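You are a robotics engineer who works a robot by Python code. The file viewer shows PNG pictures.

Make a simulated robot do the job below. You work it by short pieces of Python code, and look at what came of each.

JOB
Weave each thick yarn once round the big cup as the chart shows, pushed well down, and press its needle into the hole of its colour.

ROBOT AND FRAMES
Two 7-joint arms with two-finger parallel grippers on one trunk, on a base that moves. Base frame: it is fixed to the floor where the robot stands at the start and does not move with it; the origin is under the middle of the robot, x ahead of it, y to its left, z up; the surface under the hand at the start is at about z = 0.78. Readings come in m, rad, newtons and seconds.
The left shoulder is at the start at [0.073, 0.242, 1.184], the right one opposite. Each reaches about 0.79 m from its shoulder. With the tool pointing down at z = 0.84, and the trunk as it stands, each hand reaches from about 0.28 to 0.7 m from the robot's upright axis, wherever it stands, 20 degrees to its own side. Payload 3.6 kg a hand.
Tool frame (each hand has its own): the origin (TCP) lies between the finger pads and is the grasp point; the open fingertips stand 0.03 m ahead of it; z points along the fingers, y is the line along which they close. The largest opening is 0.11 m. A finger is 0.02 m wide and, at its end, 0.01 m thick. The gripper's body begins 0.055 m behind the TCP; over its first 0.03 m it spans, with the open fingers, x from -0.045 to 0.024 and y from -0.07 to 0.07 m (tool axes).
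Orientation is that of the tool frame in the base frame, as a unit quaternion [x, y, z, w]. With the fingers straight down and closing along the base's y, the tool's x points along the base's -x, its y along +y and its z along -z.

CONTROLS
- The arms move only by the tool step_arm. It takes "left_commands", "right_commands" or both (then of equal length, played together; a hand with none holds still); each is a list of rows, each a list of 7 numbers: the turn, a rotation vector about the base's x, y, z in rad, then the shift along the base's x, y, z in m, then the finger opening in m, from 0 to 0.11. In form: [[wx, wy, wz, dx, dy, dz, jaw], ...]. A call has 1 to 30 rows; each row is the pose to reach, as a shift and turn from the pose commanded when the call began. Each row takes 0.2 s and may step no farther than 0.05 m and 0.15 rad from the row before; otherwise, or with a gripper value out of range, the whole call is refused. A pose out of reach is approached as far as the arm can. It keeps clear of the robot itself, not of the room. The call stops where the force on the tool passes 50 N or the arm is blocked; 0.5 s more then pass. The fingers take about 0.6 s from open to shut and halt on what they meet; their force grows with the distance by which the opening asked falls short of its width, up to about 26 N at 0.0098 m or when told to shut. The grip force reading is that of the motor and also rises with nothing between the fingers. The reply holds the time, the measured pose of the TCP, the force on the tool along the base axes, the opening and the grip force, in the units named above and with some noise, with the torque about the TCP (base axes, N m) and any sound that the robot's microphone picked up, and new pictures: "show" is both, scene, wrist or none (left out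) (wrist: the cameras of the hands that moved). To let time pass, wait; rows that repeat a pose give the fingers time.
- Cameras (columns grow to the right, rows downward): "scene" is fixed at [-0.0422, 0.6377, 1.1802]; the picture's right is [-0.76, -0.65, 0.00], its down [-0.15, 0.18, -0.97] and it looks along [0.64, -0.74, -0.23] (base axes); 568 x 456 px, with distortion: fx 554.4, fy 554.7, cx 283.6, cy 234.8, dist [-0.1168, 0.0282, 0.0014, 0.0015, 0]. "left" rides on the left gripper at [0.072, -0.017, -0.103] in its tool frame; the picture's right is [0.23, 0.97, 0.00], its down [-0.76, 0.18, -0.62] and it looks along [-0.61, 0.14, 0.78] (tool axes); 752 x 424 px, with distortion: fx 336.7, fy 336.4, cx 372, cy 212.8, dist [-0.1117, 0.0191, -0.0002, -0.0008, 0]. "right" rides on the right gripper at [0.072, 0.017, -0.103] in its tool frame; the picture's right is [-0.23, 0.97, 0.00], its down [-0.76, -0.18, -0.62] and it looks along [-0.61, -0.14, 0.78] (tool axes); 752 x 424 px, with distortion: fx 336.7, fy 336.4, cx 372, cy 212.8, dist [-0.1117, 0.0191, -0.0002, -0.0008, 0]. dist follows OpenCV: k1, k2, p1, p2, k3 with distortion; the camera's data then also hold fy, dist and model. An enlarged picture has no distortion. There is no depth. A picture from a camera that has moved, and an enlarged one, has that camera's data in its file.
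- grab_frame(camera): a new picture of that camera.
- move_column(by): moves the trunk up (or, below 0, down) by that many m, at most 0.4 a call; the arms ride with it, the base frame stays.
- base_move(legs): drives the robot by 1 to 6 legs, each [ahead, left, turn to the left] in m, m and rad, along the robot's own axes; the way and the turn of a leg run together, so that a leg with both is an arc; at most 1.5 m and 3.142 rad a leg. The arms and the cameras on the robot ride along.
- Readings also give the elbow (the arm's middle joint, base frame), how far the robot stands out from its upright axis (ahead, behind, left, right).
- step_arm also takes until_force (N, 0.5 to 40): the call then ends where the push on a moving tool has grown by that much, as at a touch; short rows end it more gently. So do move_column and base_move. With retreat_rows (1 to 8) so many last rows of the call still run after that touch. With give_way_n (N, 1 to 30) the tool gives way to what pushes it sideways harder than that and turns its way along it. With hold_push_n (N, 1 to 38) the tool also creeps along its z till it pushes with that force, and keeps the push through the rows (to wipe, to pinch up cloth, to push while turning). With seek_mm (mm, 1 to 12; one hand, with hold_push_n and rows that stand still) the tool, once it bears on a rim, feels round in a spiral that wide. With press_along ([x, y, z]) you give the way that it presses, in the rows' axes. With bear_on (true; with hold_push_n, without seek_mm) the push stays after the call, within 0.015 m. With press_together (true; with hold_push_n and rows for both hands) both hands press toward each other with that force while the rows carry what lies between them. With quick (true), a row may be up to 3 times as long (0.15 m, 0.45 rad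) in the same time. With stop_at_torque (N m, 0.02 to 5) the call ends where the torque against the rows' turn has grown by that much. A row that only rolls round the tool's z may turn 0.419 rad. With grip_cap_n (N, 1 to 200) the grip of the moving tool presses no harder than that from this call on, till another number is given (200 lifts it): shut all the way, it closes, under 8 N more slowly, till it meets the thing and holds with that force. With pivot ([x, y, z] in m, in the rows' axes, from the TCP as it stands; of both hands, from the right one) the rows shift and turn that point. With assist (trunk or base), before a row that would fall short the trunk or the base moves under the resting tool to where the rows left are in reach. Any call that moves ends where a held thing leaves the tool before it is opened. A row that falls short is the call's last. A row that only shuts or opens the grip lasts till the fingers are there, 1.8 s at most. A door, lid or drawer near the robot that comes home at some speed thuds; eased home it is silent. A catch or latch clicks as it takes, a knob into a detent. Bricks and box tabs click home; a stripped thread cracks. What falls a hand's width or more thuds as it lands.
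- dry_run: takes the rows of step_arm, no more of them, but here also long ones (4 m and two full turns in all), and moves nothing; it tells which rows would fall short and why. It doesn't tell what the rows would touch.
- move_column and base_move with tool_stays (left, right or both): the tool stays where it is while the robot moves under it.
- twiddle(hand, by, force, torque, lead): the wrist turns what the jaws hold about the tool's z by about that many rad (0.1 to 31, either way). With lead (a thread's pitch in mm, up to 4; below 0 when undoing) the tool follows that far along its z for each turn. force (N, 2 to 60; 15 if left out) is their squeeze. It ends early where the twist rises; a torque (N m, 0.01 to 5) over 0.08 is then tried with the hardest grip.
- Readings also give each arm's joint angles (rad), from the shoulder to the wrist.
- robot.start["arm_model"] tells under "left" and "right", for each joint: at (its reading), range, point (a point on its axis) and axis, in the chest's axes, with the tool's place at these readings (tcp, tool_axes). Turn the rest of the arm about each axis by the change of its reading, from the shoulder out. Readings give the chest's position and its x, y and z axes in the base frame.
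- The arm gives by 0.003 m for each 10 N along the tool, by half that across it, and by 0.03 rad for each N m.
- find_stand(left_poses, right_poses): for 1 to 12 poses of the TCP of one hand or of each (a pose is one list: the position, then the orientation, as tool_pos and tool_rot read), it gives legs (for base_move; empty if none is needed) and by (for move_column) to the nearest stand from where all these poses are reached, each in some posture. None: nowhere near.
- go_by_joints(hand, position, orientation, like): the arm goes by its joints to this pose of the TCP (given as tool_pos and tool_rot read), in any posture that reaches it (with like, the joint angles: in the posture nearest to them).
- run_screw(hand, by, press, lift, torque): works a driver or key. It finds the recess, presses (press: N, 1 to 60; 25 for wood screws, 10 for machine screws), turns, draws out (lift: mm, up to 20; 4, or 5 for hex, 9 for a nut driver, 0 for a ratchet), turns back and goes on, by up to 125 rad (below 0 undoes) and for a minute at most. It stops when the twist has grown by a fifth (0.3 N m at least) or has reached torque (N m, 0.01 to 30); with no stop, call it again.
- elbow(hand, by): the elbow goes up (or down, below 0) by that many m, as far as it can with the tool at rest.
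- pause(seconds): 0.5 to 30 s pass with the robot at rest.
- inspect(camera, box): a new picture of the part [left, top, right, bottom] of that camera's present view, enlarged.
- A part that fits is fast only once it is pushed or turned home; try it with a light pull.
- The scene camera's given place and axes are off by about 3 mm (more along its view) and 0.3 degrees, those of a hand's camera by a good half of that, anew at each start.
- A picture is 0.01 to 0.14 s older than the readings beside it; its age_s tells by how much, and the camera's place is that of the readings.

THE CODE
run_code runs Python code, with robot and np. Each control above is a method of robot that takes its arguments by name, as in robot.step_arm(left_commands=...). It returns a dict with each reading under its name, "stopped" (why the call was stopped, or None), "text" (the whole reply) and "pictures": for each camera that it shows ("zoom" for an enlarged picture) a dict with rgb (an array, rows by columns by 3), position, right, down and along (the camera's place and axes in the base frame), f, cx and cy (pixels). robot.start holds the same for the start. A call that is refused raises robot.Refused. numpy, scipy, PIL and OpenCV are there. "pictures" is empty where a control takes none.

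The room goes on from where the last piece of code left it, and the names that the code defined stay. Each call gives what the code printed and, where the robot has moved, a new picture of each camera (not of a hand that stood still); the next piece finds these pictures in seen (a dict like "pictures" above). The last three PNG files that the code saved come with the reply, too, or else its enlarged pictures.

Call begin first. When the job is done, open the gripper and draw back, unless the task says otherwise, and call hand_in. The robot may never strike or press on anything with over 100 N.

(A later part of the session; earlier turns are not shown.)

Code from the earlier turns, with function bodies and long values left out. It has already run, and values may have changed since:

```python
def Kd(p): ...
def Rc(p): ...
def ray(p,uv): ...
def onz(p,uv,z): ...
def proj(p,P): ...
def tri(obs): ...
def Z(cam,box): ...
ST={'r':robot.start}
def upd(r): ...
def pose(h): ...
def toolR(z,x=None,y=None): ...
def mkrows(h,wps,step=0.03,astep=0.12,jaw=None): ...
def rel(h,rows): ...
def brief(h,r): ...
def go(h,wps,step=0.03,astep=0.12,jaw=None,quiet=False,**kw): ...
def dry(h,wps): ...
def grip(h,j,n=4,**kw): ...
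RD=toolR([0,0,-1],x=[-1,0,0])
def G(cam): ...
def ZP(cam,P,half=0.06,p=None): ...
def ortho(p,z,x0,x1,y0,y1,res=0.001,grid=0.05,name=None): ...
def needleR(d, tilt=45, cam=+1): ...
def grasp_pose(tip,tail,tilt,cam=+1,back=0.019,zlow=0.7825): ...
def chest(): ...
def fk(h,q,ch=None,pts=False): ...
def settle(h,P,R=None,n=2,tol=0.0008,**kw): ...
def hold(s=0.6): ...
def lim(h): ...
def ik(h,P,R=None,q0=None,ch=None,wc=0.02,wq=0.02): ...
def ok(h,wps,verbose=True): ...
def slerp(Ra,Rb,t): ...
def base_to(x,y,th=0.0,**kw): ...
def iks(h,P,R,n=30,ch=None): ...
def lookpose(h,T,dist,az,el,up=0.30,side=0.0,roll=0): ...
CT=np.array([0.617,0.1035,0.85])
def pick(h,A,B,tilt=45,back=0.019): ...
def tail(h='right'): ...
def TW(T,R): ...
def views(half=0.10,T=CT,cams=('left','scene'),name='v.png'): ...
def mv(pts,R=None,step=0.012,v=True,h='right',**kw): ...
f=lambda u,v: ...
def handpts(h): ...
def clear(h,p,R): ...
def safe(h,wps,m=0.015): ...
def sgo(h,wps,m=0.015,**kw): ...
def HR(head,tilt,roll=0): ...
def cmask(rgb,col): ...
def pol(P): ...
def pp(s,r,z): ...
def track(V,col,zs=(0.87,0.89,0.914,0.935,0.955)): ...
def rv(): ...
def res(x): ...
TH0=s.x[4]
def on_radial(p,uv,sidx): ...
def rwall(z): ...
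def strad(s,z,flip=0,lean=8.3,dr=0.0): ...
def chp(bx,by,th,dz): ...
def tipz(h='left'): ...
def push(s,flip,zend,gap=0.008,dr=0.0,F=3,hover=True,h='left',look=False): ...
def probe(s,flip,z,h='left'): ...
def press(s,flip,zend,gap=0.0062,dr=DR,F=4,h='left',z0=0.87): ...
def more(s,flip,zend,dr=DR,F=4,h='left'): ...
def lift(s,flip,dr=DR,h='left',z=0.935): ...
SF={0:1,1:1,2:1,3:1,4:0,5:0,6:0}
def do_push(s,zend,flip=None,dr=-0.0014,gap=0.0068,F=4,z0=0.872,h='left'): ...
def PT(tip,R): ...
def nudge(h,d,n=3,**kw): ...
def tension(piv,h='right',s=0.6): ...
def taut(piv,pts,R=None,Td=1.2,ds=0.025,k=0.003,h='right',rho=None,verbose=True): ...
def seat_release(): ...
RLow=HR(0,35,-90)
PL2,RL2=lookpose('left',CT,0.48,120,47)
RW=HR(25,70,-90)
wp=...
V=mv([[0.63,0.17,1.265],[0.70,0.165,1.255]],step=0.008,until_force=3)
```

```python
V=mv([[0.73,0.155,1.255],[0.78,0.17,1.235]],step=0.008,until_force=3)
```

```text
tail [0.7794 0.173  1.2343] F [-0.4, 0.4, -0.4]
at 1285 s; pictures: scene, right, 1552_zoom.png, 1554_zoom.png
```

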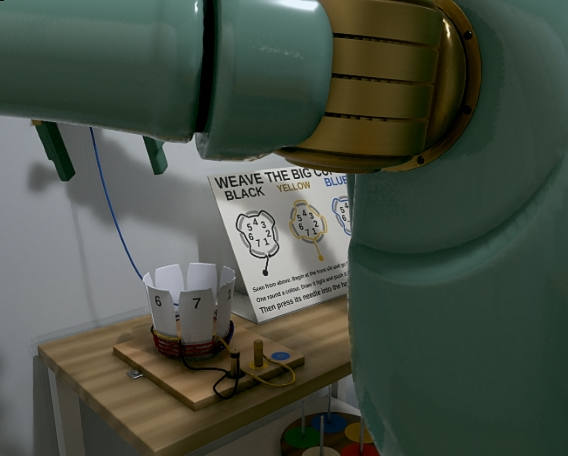

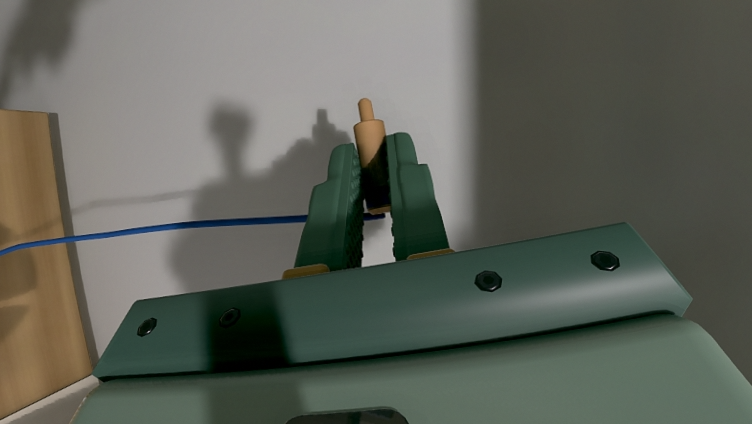

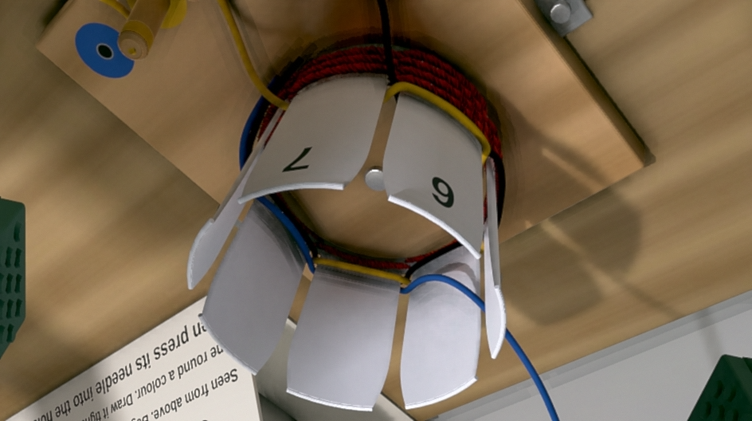

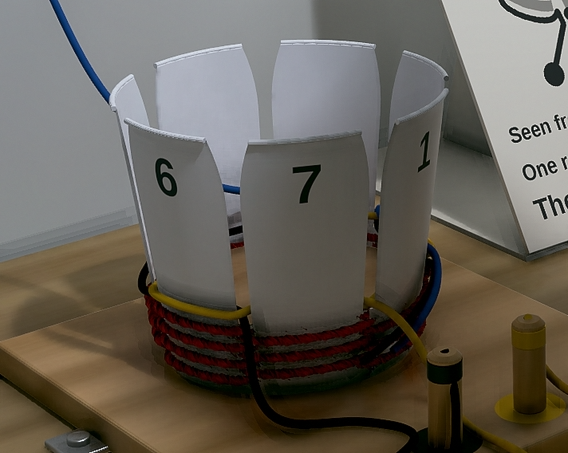

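```python
PL3,RL3=lookpose('left',CT,0.55,108,43)
sgo('left',[(PL3,RL3)]);hold(0.5)
RW=HR(25,54,-90)
V=mv([pp(4.3,0.17,1.195),pp(4.8,0.14,1.18),pp(5.28,0.10,1.18)],step=0.008,until_force=3);V['right']=rv()
track({k:V[k] for k in ('left','right')},'blue',zs=(0.88,0.90,0.92,0.94))
```

```text
left t 1286.6 pos [0.5356 0.3839 1.1619] F [0.2, -0.5, 0.1] open 0.11 grip 0.0 stop: None
tail [0.6217 0.203  1.1815] F [0.2, -0.4, -0.1]
z0.880 (0.645,0.118 r0.035 s4.13) (0.660,0.180 r0.090 s4.78) (0.663,0.165 r0.079 s4.64)
z0.900 (0.654,0.176 r0.084 s4.82)
z0.920 (0.647,0.183 r0.087 s4.94)
z0.940 (0.645,0.183 r0.086 s4.96)
at 1296 s; pictures: scene, right, left, 1563_zoom.png, 1565_zoom.png, 1567_zoom.png
```

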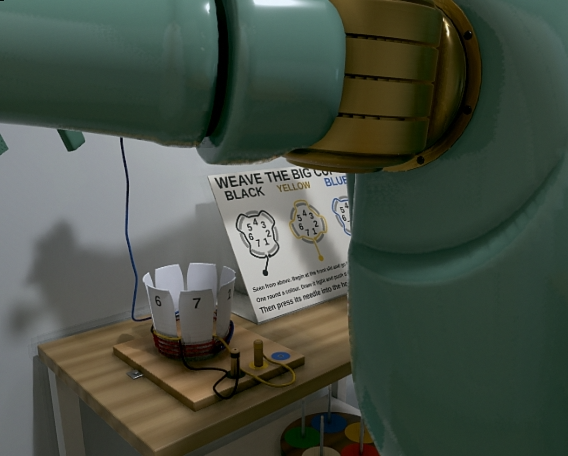

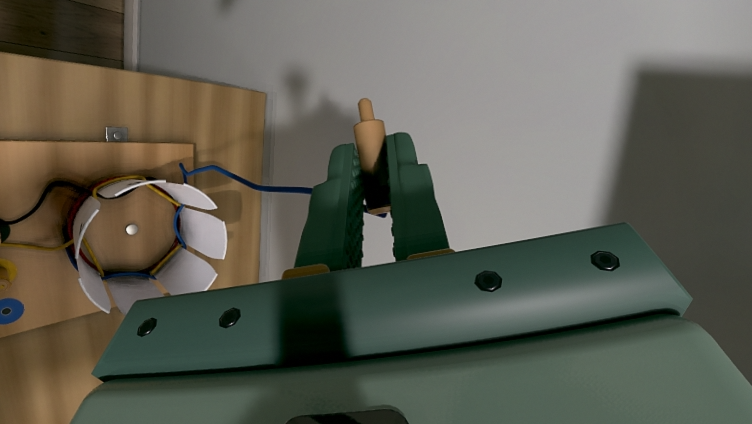

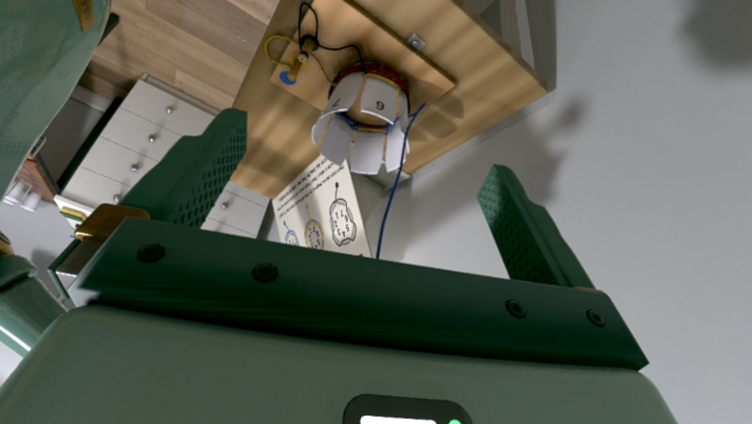

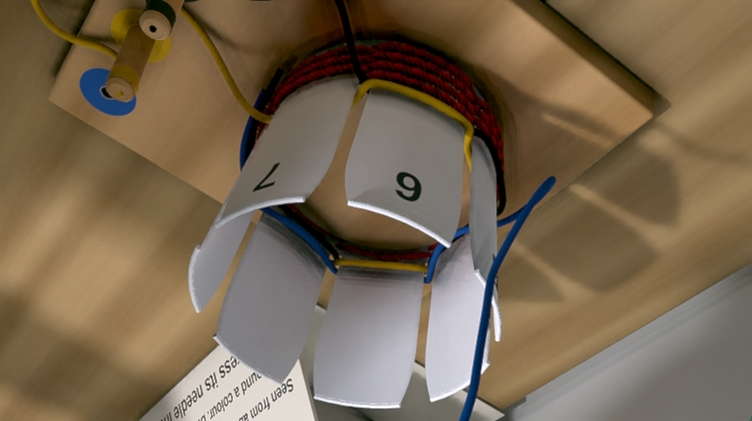

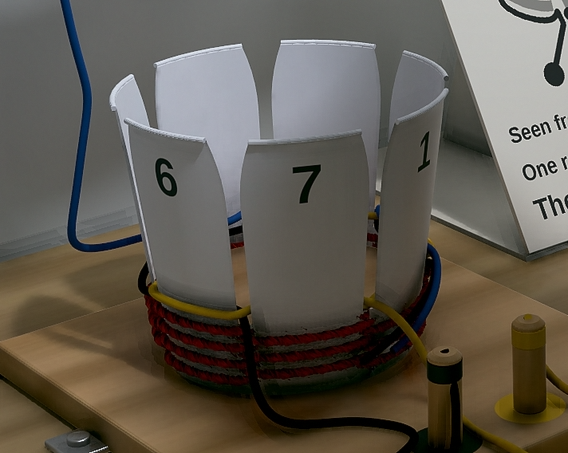

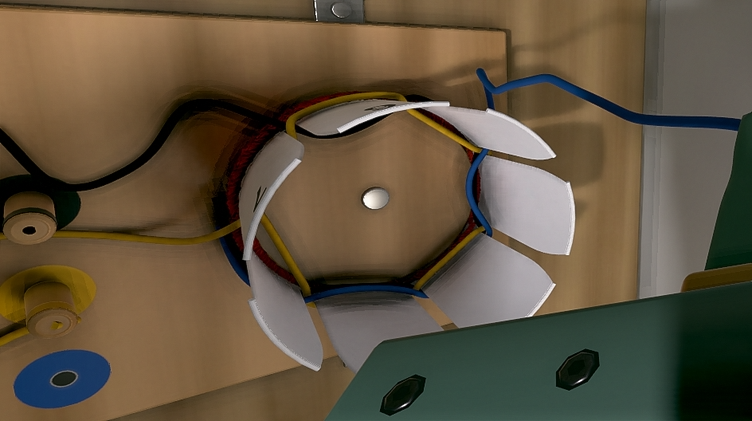

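```python
V=mv([[0.598,0.165,1.19],[0.58,0.115,1.19]],step=0.008,until_force=3);rv();
```

```text
tail [0.5807 0.1153 1.1883] F [-0.2, -0.5, 0.0]
at 1301 s; pictures: scene, right, 1573_zoom.png, 1575_zoom.png, 1577_zoom.png
```

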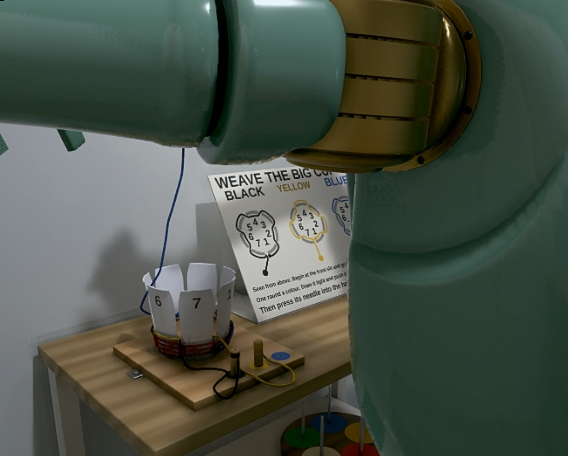

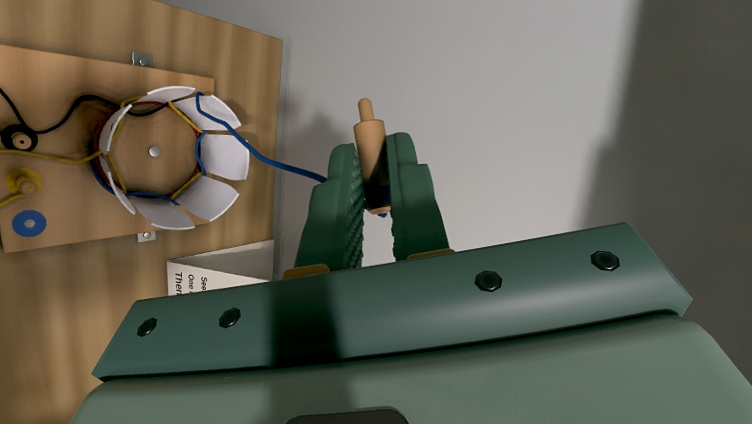

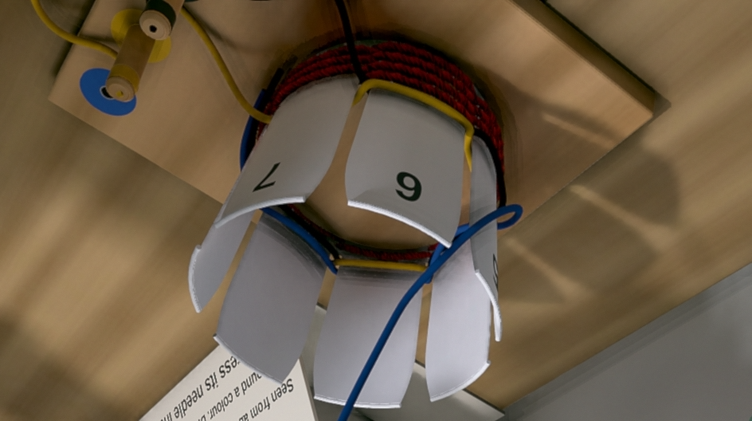

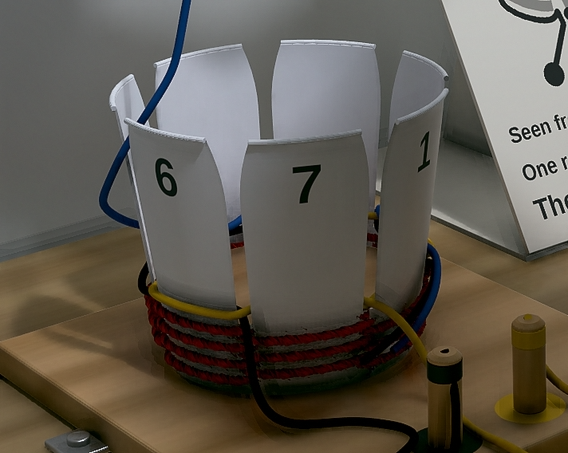

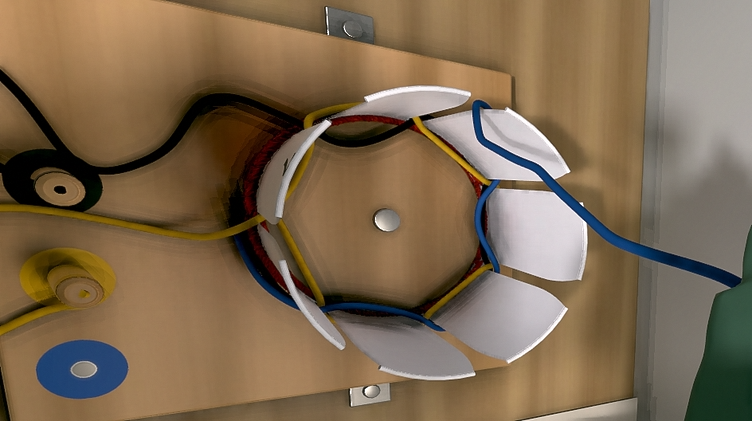

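```python
base_to(0.02,0.10,0.0,tool_stays='both')
RW=HR(22,46,-90)
V=mv([[0.54,0.05,1.14],[0.51,0.05,1.09],[0.54,0.15,1.125],[0.56,0.185,1.14]],step=0.008,until_force=3);rv();
```

```text
base [0.0199, 0.097, -0.001] None
tail [0.5593 0.1827 1.14  ] F [0.2, 0.5, -0.1]
at 1317 s; pictures: scene, right, 1585_zoom.png, 1587_zoom.png, 1589_zoom.png
```

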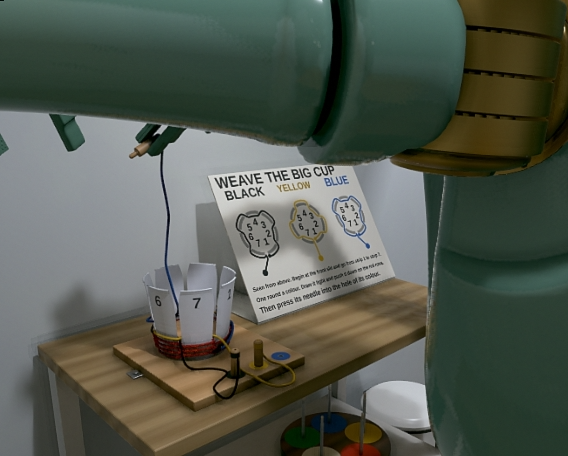

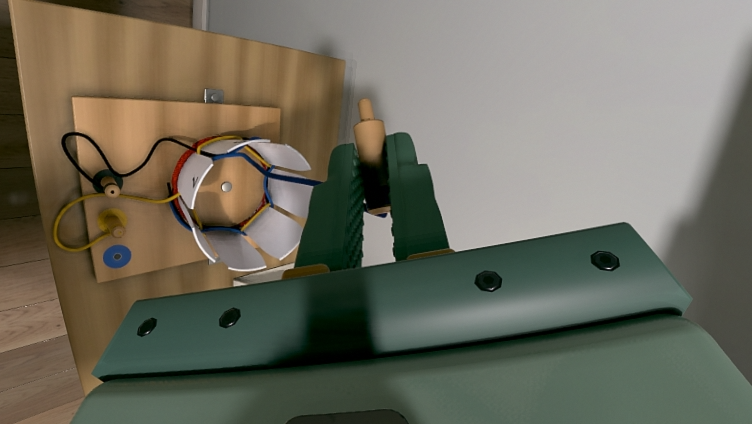

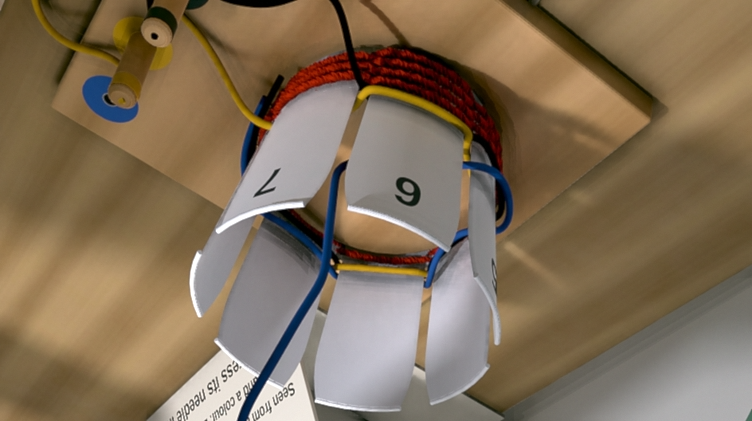

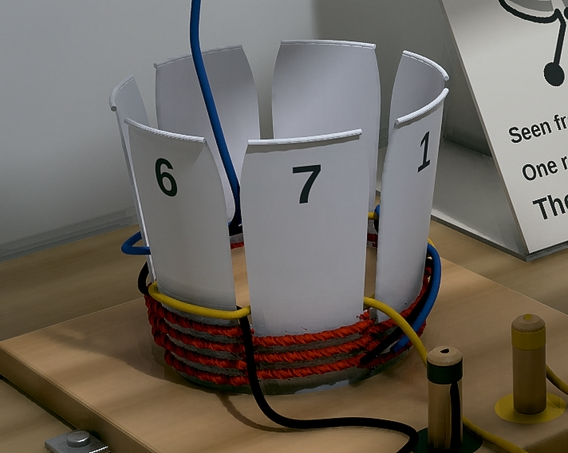

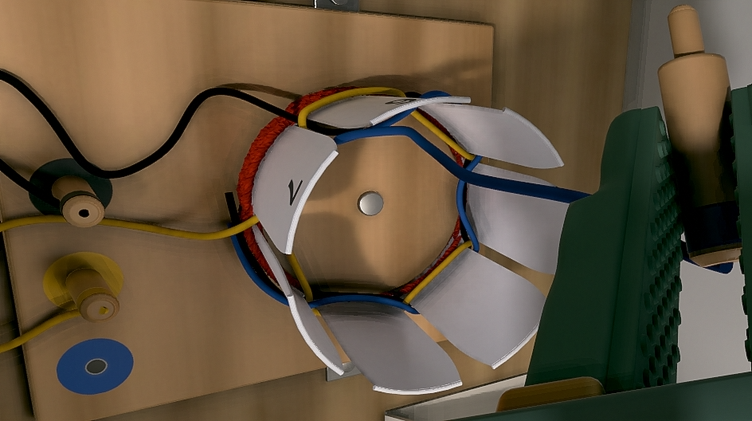

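```python
V=mv([[0.525,0.22,1.12],[0.48,0.21,1.08]],step=0.008,until_force=3,v=False)
base_to(-0.01,0.05,0.0,tool_stays='both')
RLow=HR(20,20,-90);RV=toolR([0,0,-1],x=[-1,0.25,0])
wp=[TW([0.41,0.15,1.0],slerp(RW,RV,0.4)),TW([0.37,0.09,0.92],slerp(RW,RV,0.7)),TW([0.365,0.06,0.88],RV)]
sgo('right',wp,step=0.01,astep=0.08,until_force=2.5);hold(0.5)
V=mv([[0.31,0.03,0.87]],R=RV,step=0.0025,until_force=3)
print(ST['r']['right_mean force'])
```

```text
tail [0.4804 0.211  1.0797] F [-0.2, -0.6, 0.4]
base [-0.0148, 0.053, 0.001] None
right t 1337.0 pos [0.3459 0.0658 0.891 ] F [-0.9, 0.2, -0.4] open 0.0127 grip 25.6 stop: None
tail [0.31   0.0298 0.8699] F [0.4, 1.0, -0.3]
[0.37, 0.25, 0.3]
at 1344 s; pictures: scene, right, 1602_zoom.png, 1604_zoom.png
```

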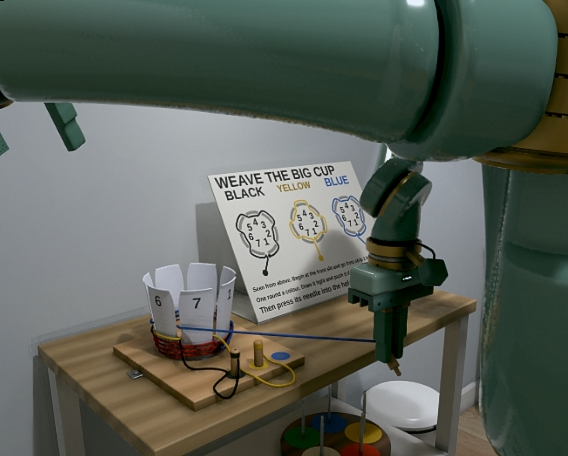

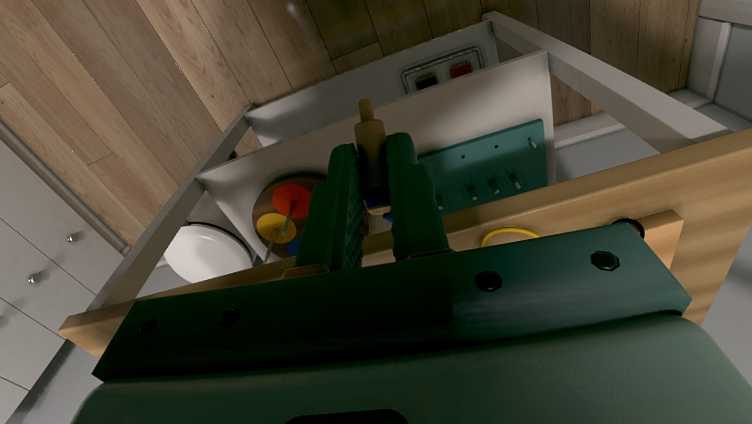

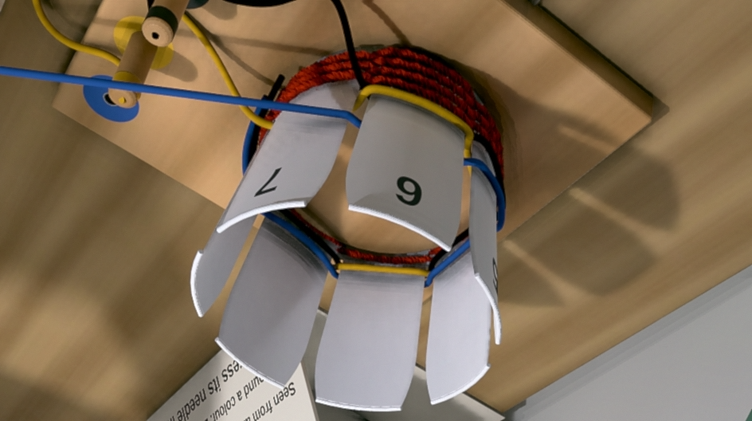

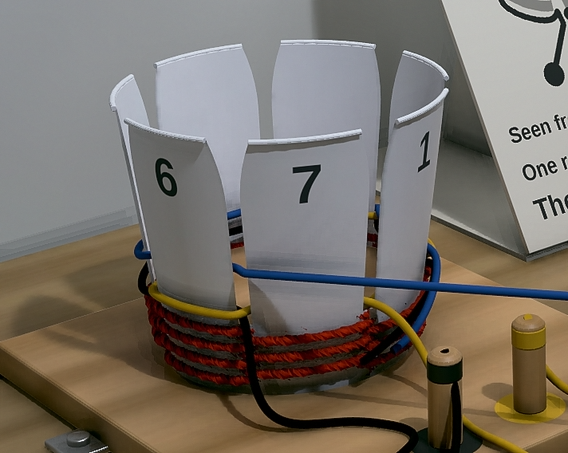

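```python
V=mv([[0.35,-0.03,0.872],[0.42,-0.09,0.868],[0.425,-0.095,0.848]],R=RV,step=0.008,until_force=3,v=False)
V=mv([[0.407,-0.125,0.846]],R=RV,step=0.0013,until_force=3)
print(ST['r']['right_mean force'])
```

```text
tail [ 0.4253 -0.0975  0.8478] F [-0.3, 0.8, 0.4]
stopped in row 14 (right hand): the force on the tool changed by as much as was asked; the commanded pose now lies on the row's line, as far along as the tool got
tail [ 0.4185 -0.1077  0.8477] F [2.1, 4.3, -0.6]
[1.99, 3.12, -0.12]
at 1357 s; pictures: scene, right, 1613_zoom.png, 1615_zoom.png
```

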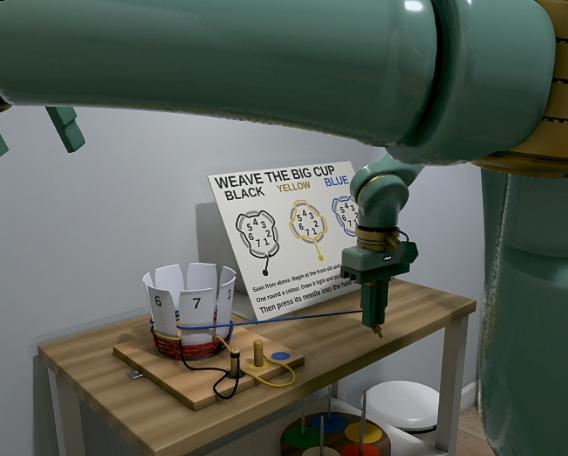

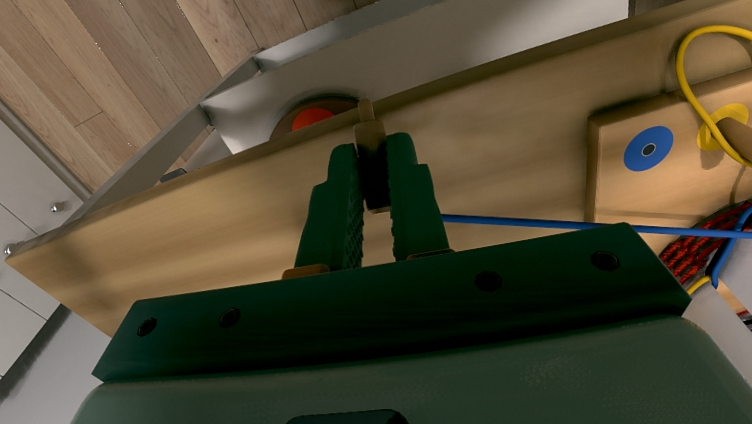

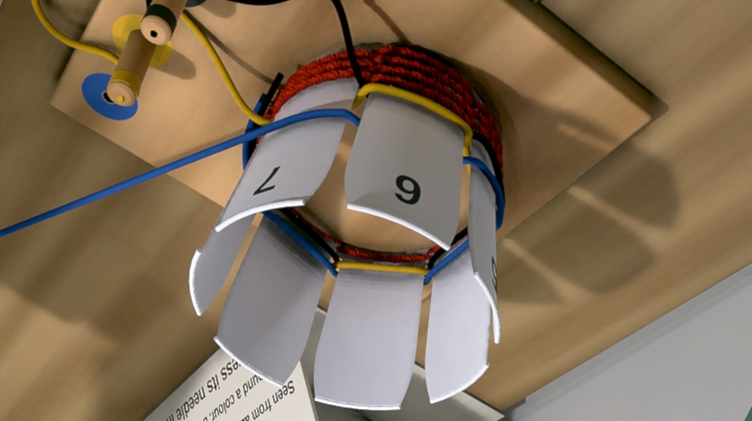

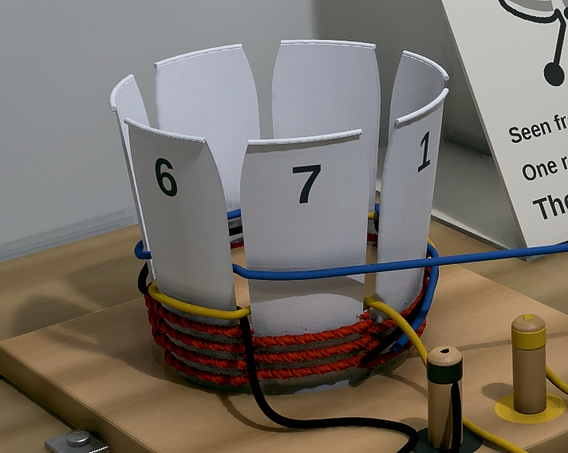

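```python
def do_push(s,zend,flip=None,dr=-0.0014,gap=0.008,F=5,z0=0.868,h='left'):
    flip=SF[int(round(s))%7] if flip is None else flip
    P,R=strad(s,0.935,flip,dr=dr)
    sgo(h,[(P+[0,0,0.004],R)],m=0.01,jaw=0.018,step=0.02,astep=0.1,quiet=True);hold(0.5);settle(h,P,R,n=1)
    r=press(s,flip,zend,gap=gap,dr=dr,F=F,h=h,z0=z0)
    for i in range(5):
        f=np.array(ST['r'][h+'_mean force']) if h+'_mean force' in ST['r'] else np.zeros(3)
        z=tipz(h)[2]
        if f[2]>2.0 or z>z0+0.003 or z<zend+0.0008: break
        a=np.radians(TH0+s*360/7);fr=f@np.array([np.cos(a),np.sin(a),0])
        if abs(fr)>1: dr+=0.0006*np.sign(fr)
        r,_=more(s,flip,zend,dr=dr,F=F,h=h)
    lift(s,flip,dr=dr,h=h)
mv([[0.424,-0.098,0.847]],R=RV,step=0.004,v=False)
sgo('left',[([0.55,0.22,1.02],RD)],jaw=0.018)
r=upd(robot.move_column(by=-0.13,tool_stays='both'));print(r['stopped'],r['chest position'])
base_to(0.065,0.025,-0.15,tool_stays='both')
print(ST['r']['left_joint angles'],ST['r']['right_joint angles'],tail(),hold()['right_mean force'])
for s in (1,2,3): do_push(s,0.839)
hold(0.5)
zl_=ZP('left',pp(1,0.0,0.84),0.07)
```

```text
tail [ 0.4238 -0.0979  0.8459] F [0.5, -0.5, 1.1]
left t 1361.9 pos [0.5501 0.2193 1.0202] F [0.2, 1.3, 0.2] open 0.025 grip 0.0 stop: None
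None [0.0878, 0.0519, 1.0661]
base [0.0649, 0.0166, -0.15] None
[2.48, 1.035, -1.819, 2.051, 2.698, -2.093, 1.864] [2.19, 0.349, -1.93, 2.313, -1.88, 1.4, -1.552] [ 0.4216 -0.0998  0.8447] [0.66, 0.68, -0.13]
s 1 tip z 0.8392 dr -0.0018 Fr -0.4 Fz 0.3 open 0.0085 grip 0.2 
s 2 tip z 0.8403 dr -0.0009 Fr 0.3 Fz -0.1 open 0.0082 grip 0.3 STOP
 more: tip z 0.8393 dr -0.0021 Fr 0.5 Fz 0.8 open 0.0085 grip 0.2 
s 3 tip z 0.8397 dr -0.0017 Fr 0.6 Fz 0.4 open 0.0087 grip 0.1
at 1420 s; pictures: scene, right, left, 1669_zoom.png
```

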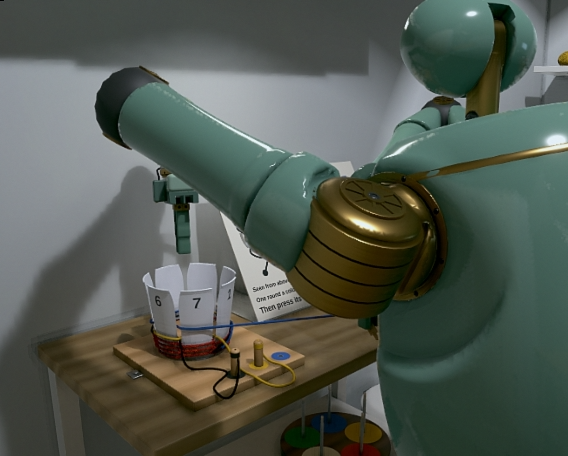

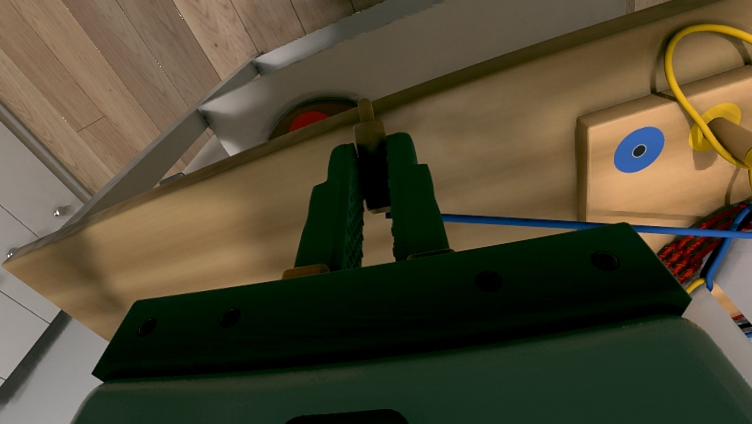

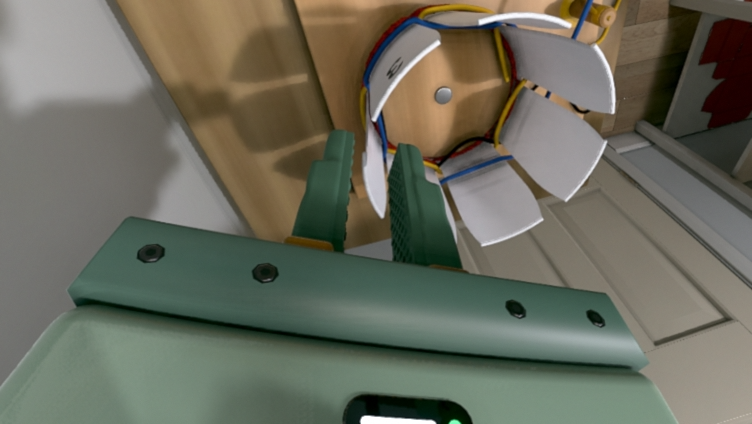

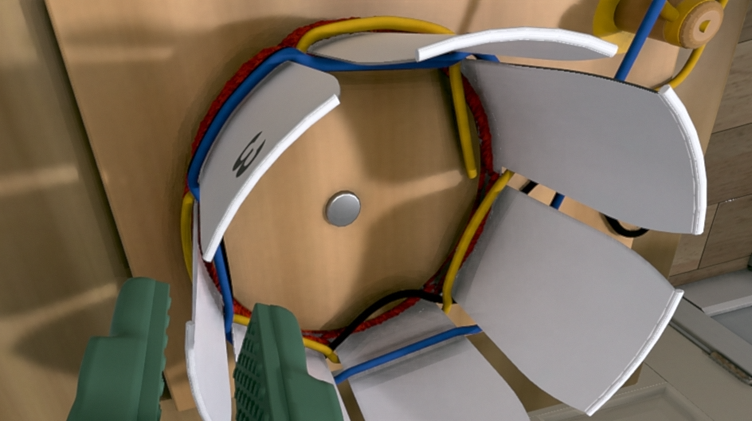

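```python
print(pose('left'),pose('right'))
```

```text
(array([0.6797, 0.0613, 0.9655]), Rotation.from_matrix(array([[-0.5314, -0.8384, -0.1211],
                            [-0.8471,  0.5255,  0.0788],
                            [-0.0025,  0.1445, -0.9895]]))) (array([ 0.4032, -0.0939,  0.855 ]), Rotation.from_matrix(array([[-0.9682,  0.25  , -0.0042],
                            [ 0.25  ,  0.9682, -0.0015],
                            [ 0.0037, -0.0025, -1.    ]])))
at 1420 s; pictures: none, as the robot has not moved
```

```python
do_push(4,0.839)
print(ST['r']['right_ft_force'])
o=views()
```

```text
s 4 tip z 0.8396 dr -0.0018 Fr 0.5 Fz 1.1 open 0.0077 grip 0.4 
[0.1, 0.7, -0.3]
at 1440 s; pictures: scene, left, 1686_zoom.png, 1688_zoom.png
```

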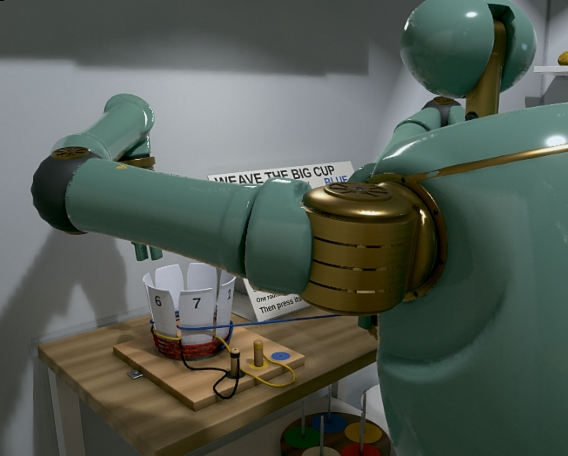

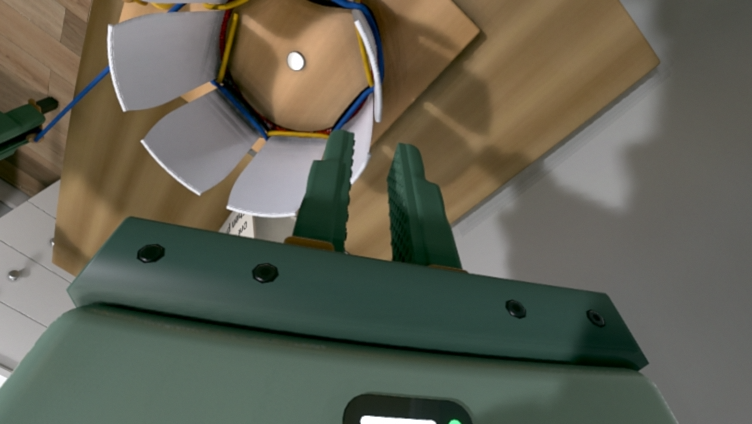

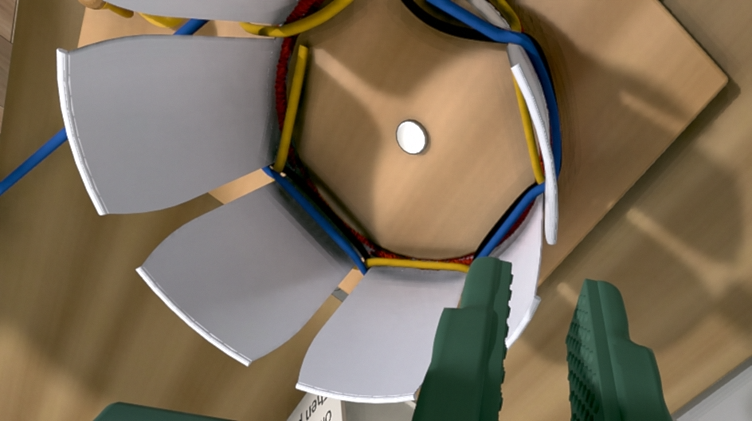

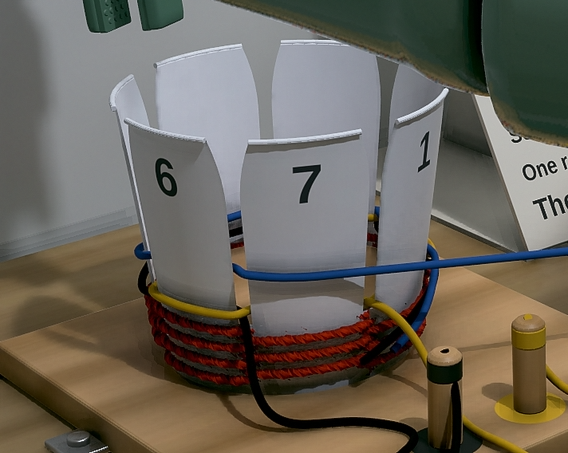

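```python
do_push(5,0.839)
print(ST['r']['right_ft_force'])
o=views()
```

```text
s 5 tip z 0.8408 dr -0.0016 Fr 0.1 Fz 1.5 open 0.0083 grip 0.4 
 more: tip z 0.8394 dr -0.0009 Fr -0.7 Fz 2.7 open 0.0083 grip 0.5 
[0.4, 0.1, 0.3]
at 1458 s; pictures: scene, left, 1707_zoom.png, 1709_zoom.png
```

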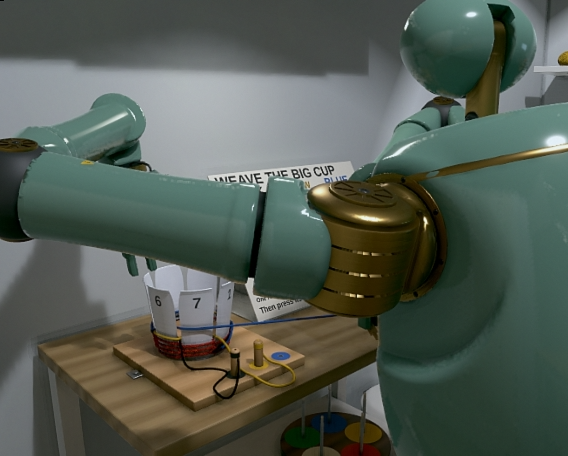

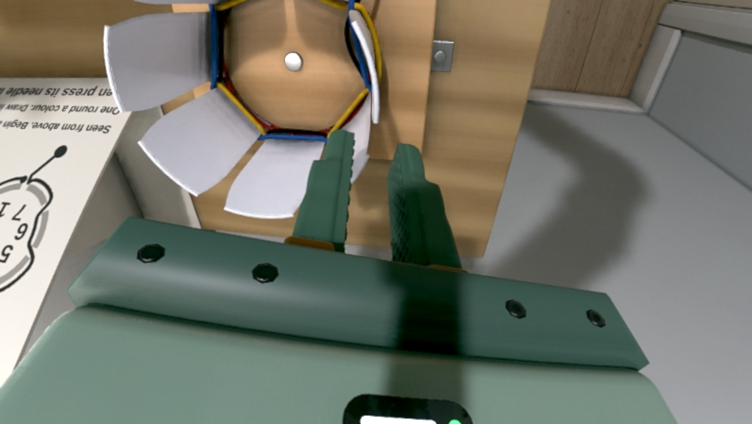

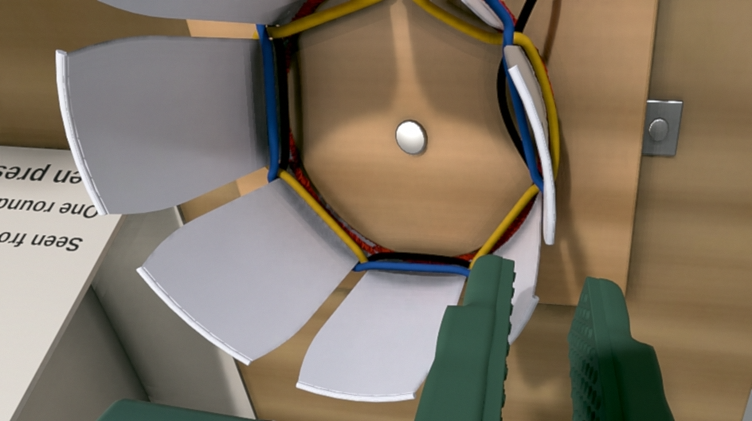

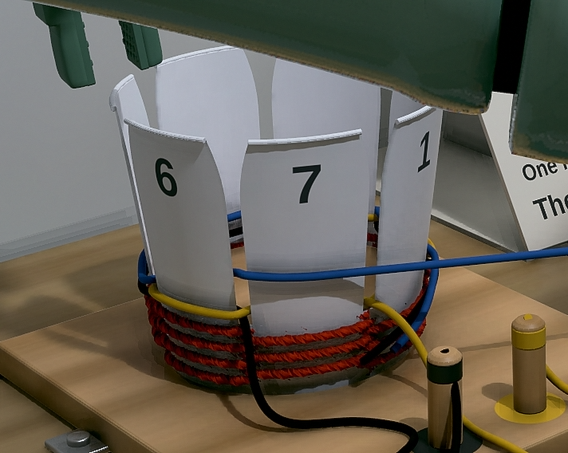

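```python
do_push(6,0.839)
print(ST['r']['right_ft_force'])
o=views()
```

```text
s 6 tip z 0.8488 dr -0.0019 Fr 0.4 Fz 0.1 open 0.0078 grip 0.2 STOP
 more: tip z 0.8397 dr -0.0012 Fr 0.2 Fz -0.0 open 0.0078 grip 0.1 
[-0.2, -0.2, -0.3]
at 1476 s; pictures: scene, left, 1728_zoom.png, 1730_zoom.png
```

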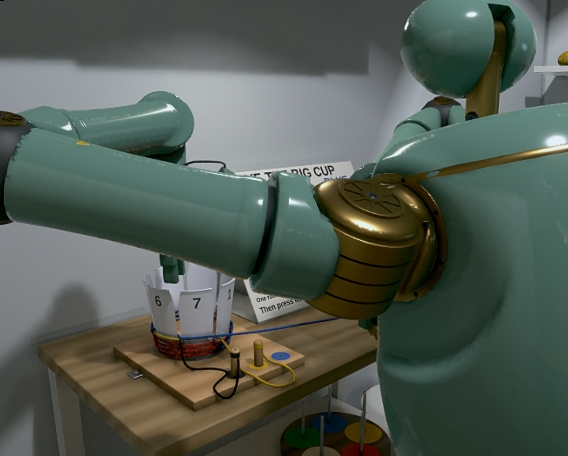

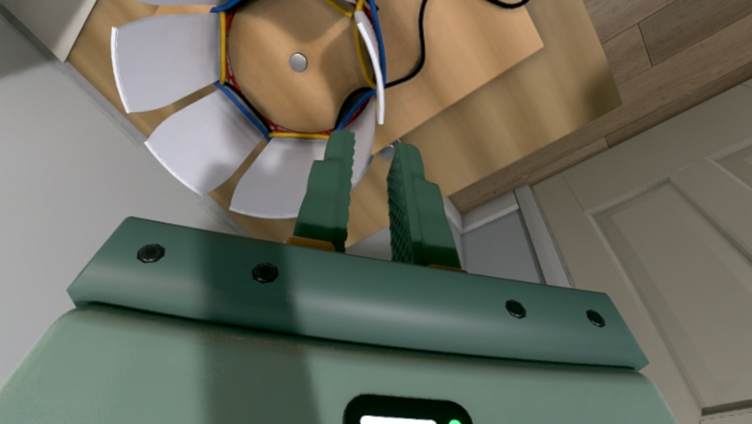

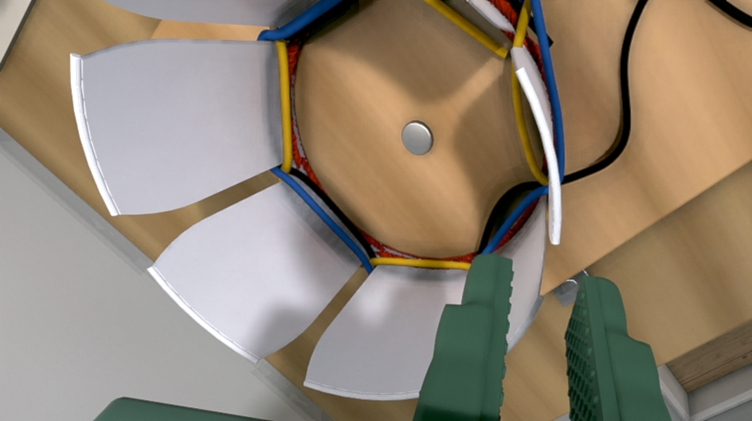

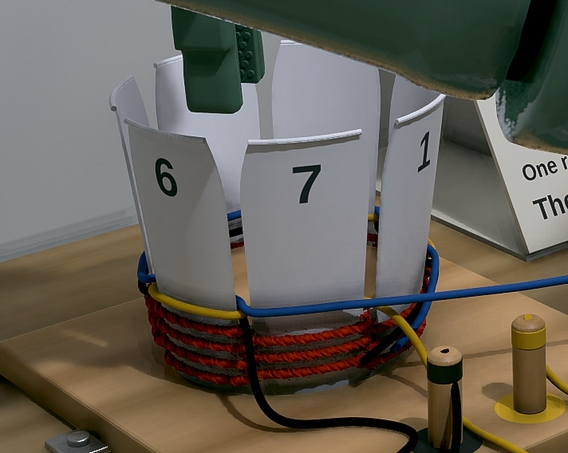

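```python
o=mv([[0.407,-0.125,0.846]],R=RV,step=0.0013,until_force=3)
```

```text
stopped in row 11 (right hand): the force on the tool changed by as much as was asked; the commanded pose now lies on the row's line, as far along as the tool got
tail [ 0.4158 -0.1098  0.8456] F [1.1, 2.6, -0.9]
at 1480 s; pictures: scene, right, 1736_zoom.png, 1738_zoom.png
```

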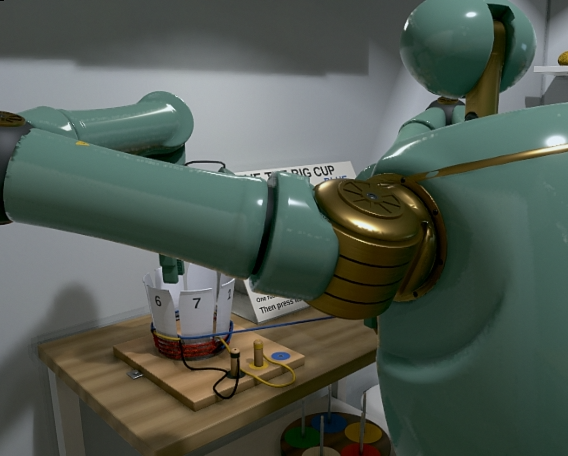

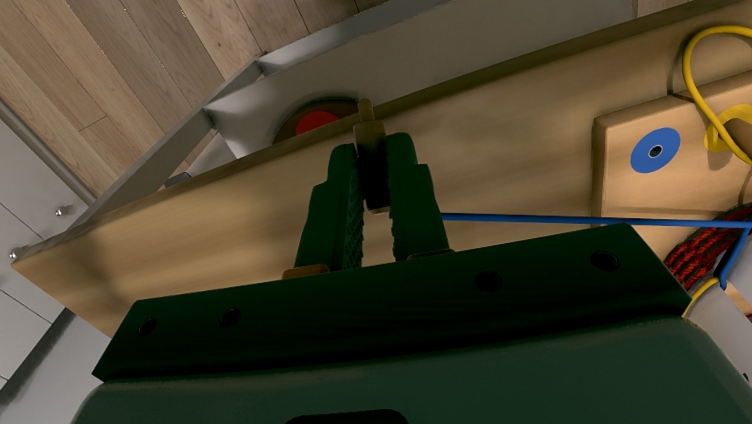

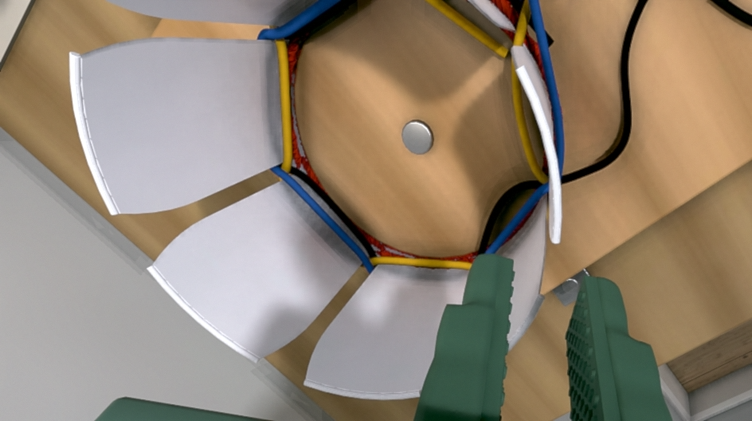

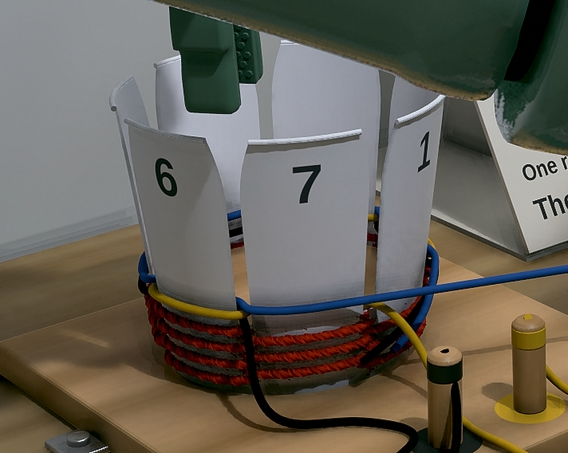

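```python
do_push(4.5,0.839,flip=0)
print(ST['r']['right_ft_force'])
o=views()
```

```text
s 4.5 tip z 0.8387 dr -0.0014 Fr -0.1 Fz 0.0 open 0.007 grip 0.1 
[1.1, 2.6, -0.2]
at 1497 s; pictures: scene, left, 1755_zoom.png, 1757_zoom.png
```

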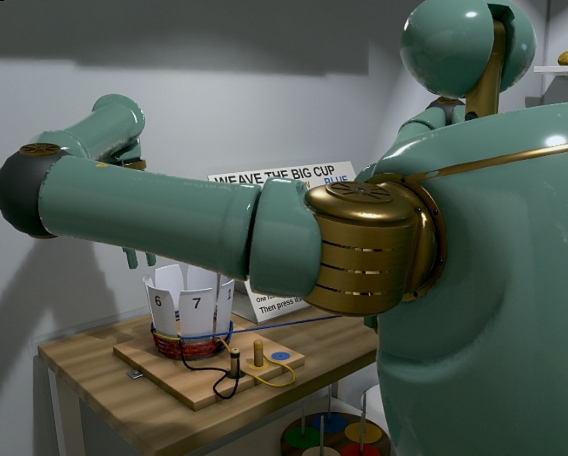

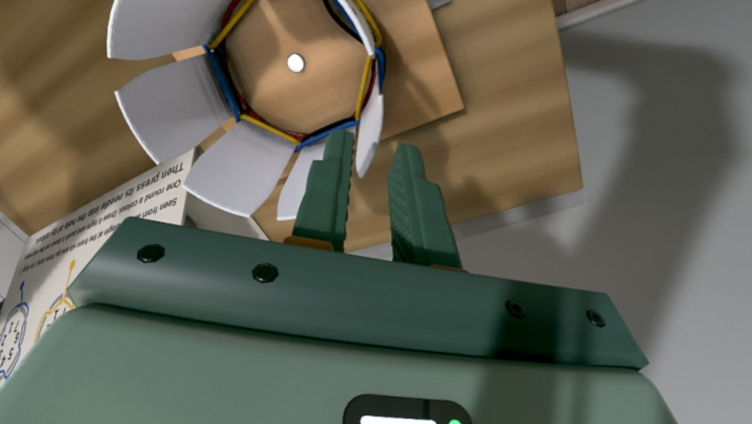

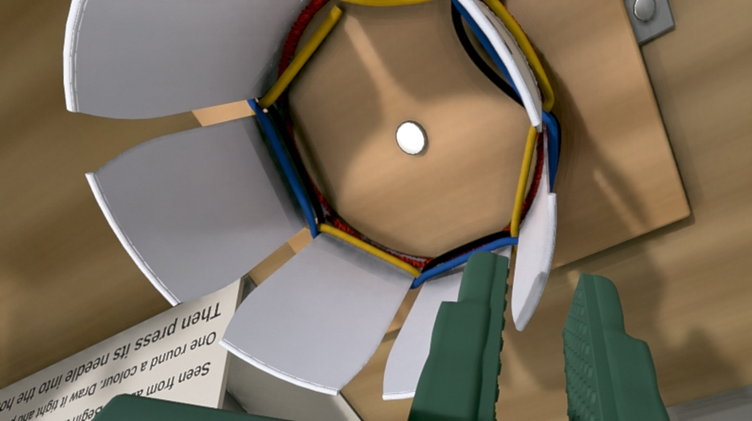

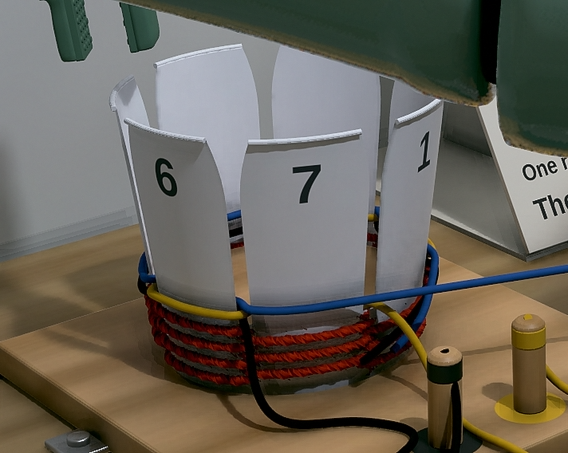

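```python
def RZ(a): return toolR([0,0,-1],x=[np.cos(np.radians(a)),np.sin(np.radians(a)),0])
p,R=pose('left');print(p,R.apply([1,0,0]))
P=np.array([0.50,0.17,0.975])
r=sgo('left',[(p+[0,0,0.012],R),(P,RZ(140))],step=0.02,astep=0.1);hold(0.6)
pl=G('left');ps=G('scene')
ortho(pl,0.798,0.40,0.66,0.0,0.26,res=0.0004,grid=0.02,name='o.png')
zl=ZP('left',[0.51,0.15,0.80],0.075);zs=ZP('scene',[0.51,0.15,0.81],0.07)
```

```text
[0.6678 0.1576 0.9643] [-0.7007  0.7134 -0.0016]
left t 1499.6 pos [0.4995 0.1703 0.9738] F [-0.1, 0.1, 0.4] open 0.018 grip 0.0 stop: None
at 1500 s; pictures: scene, left, o.png
```

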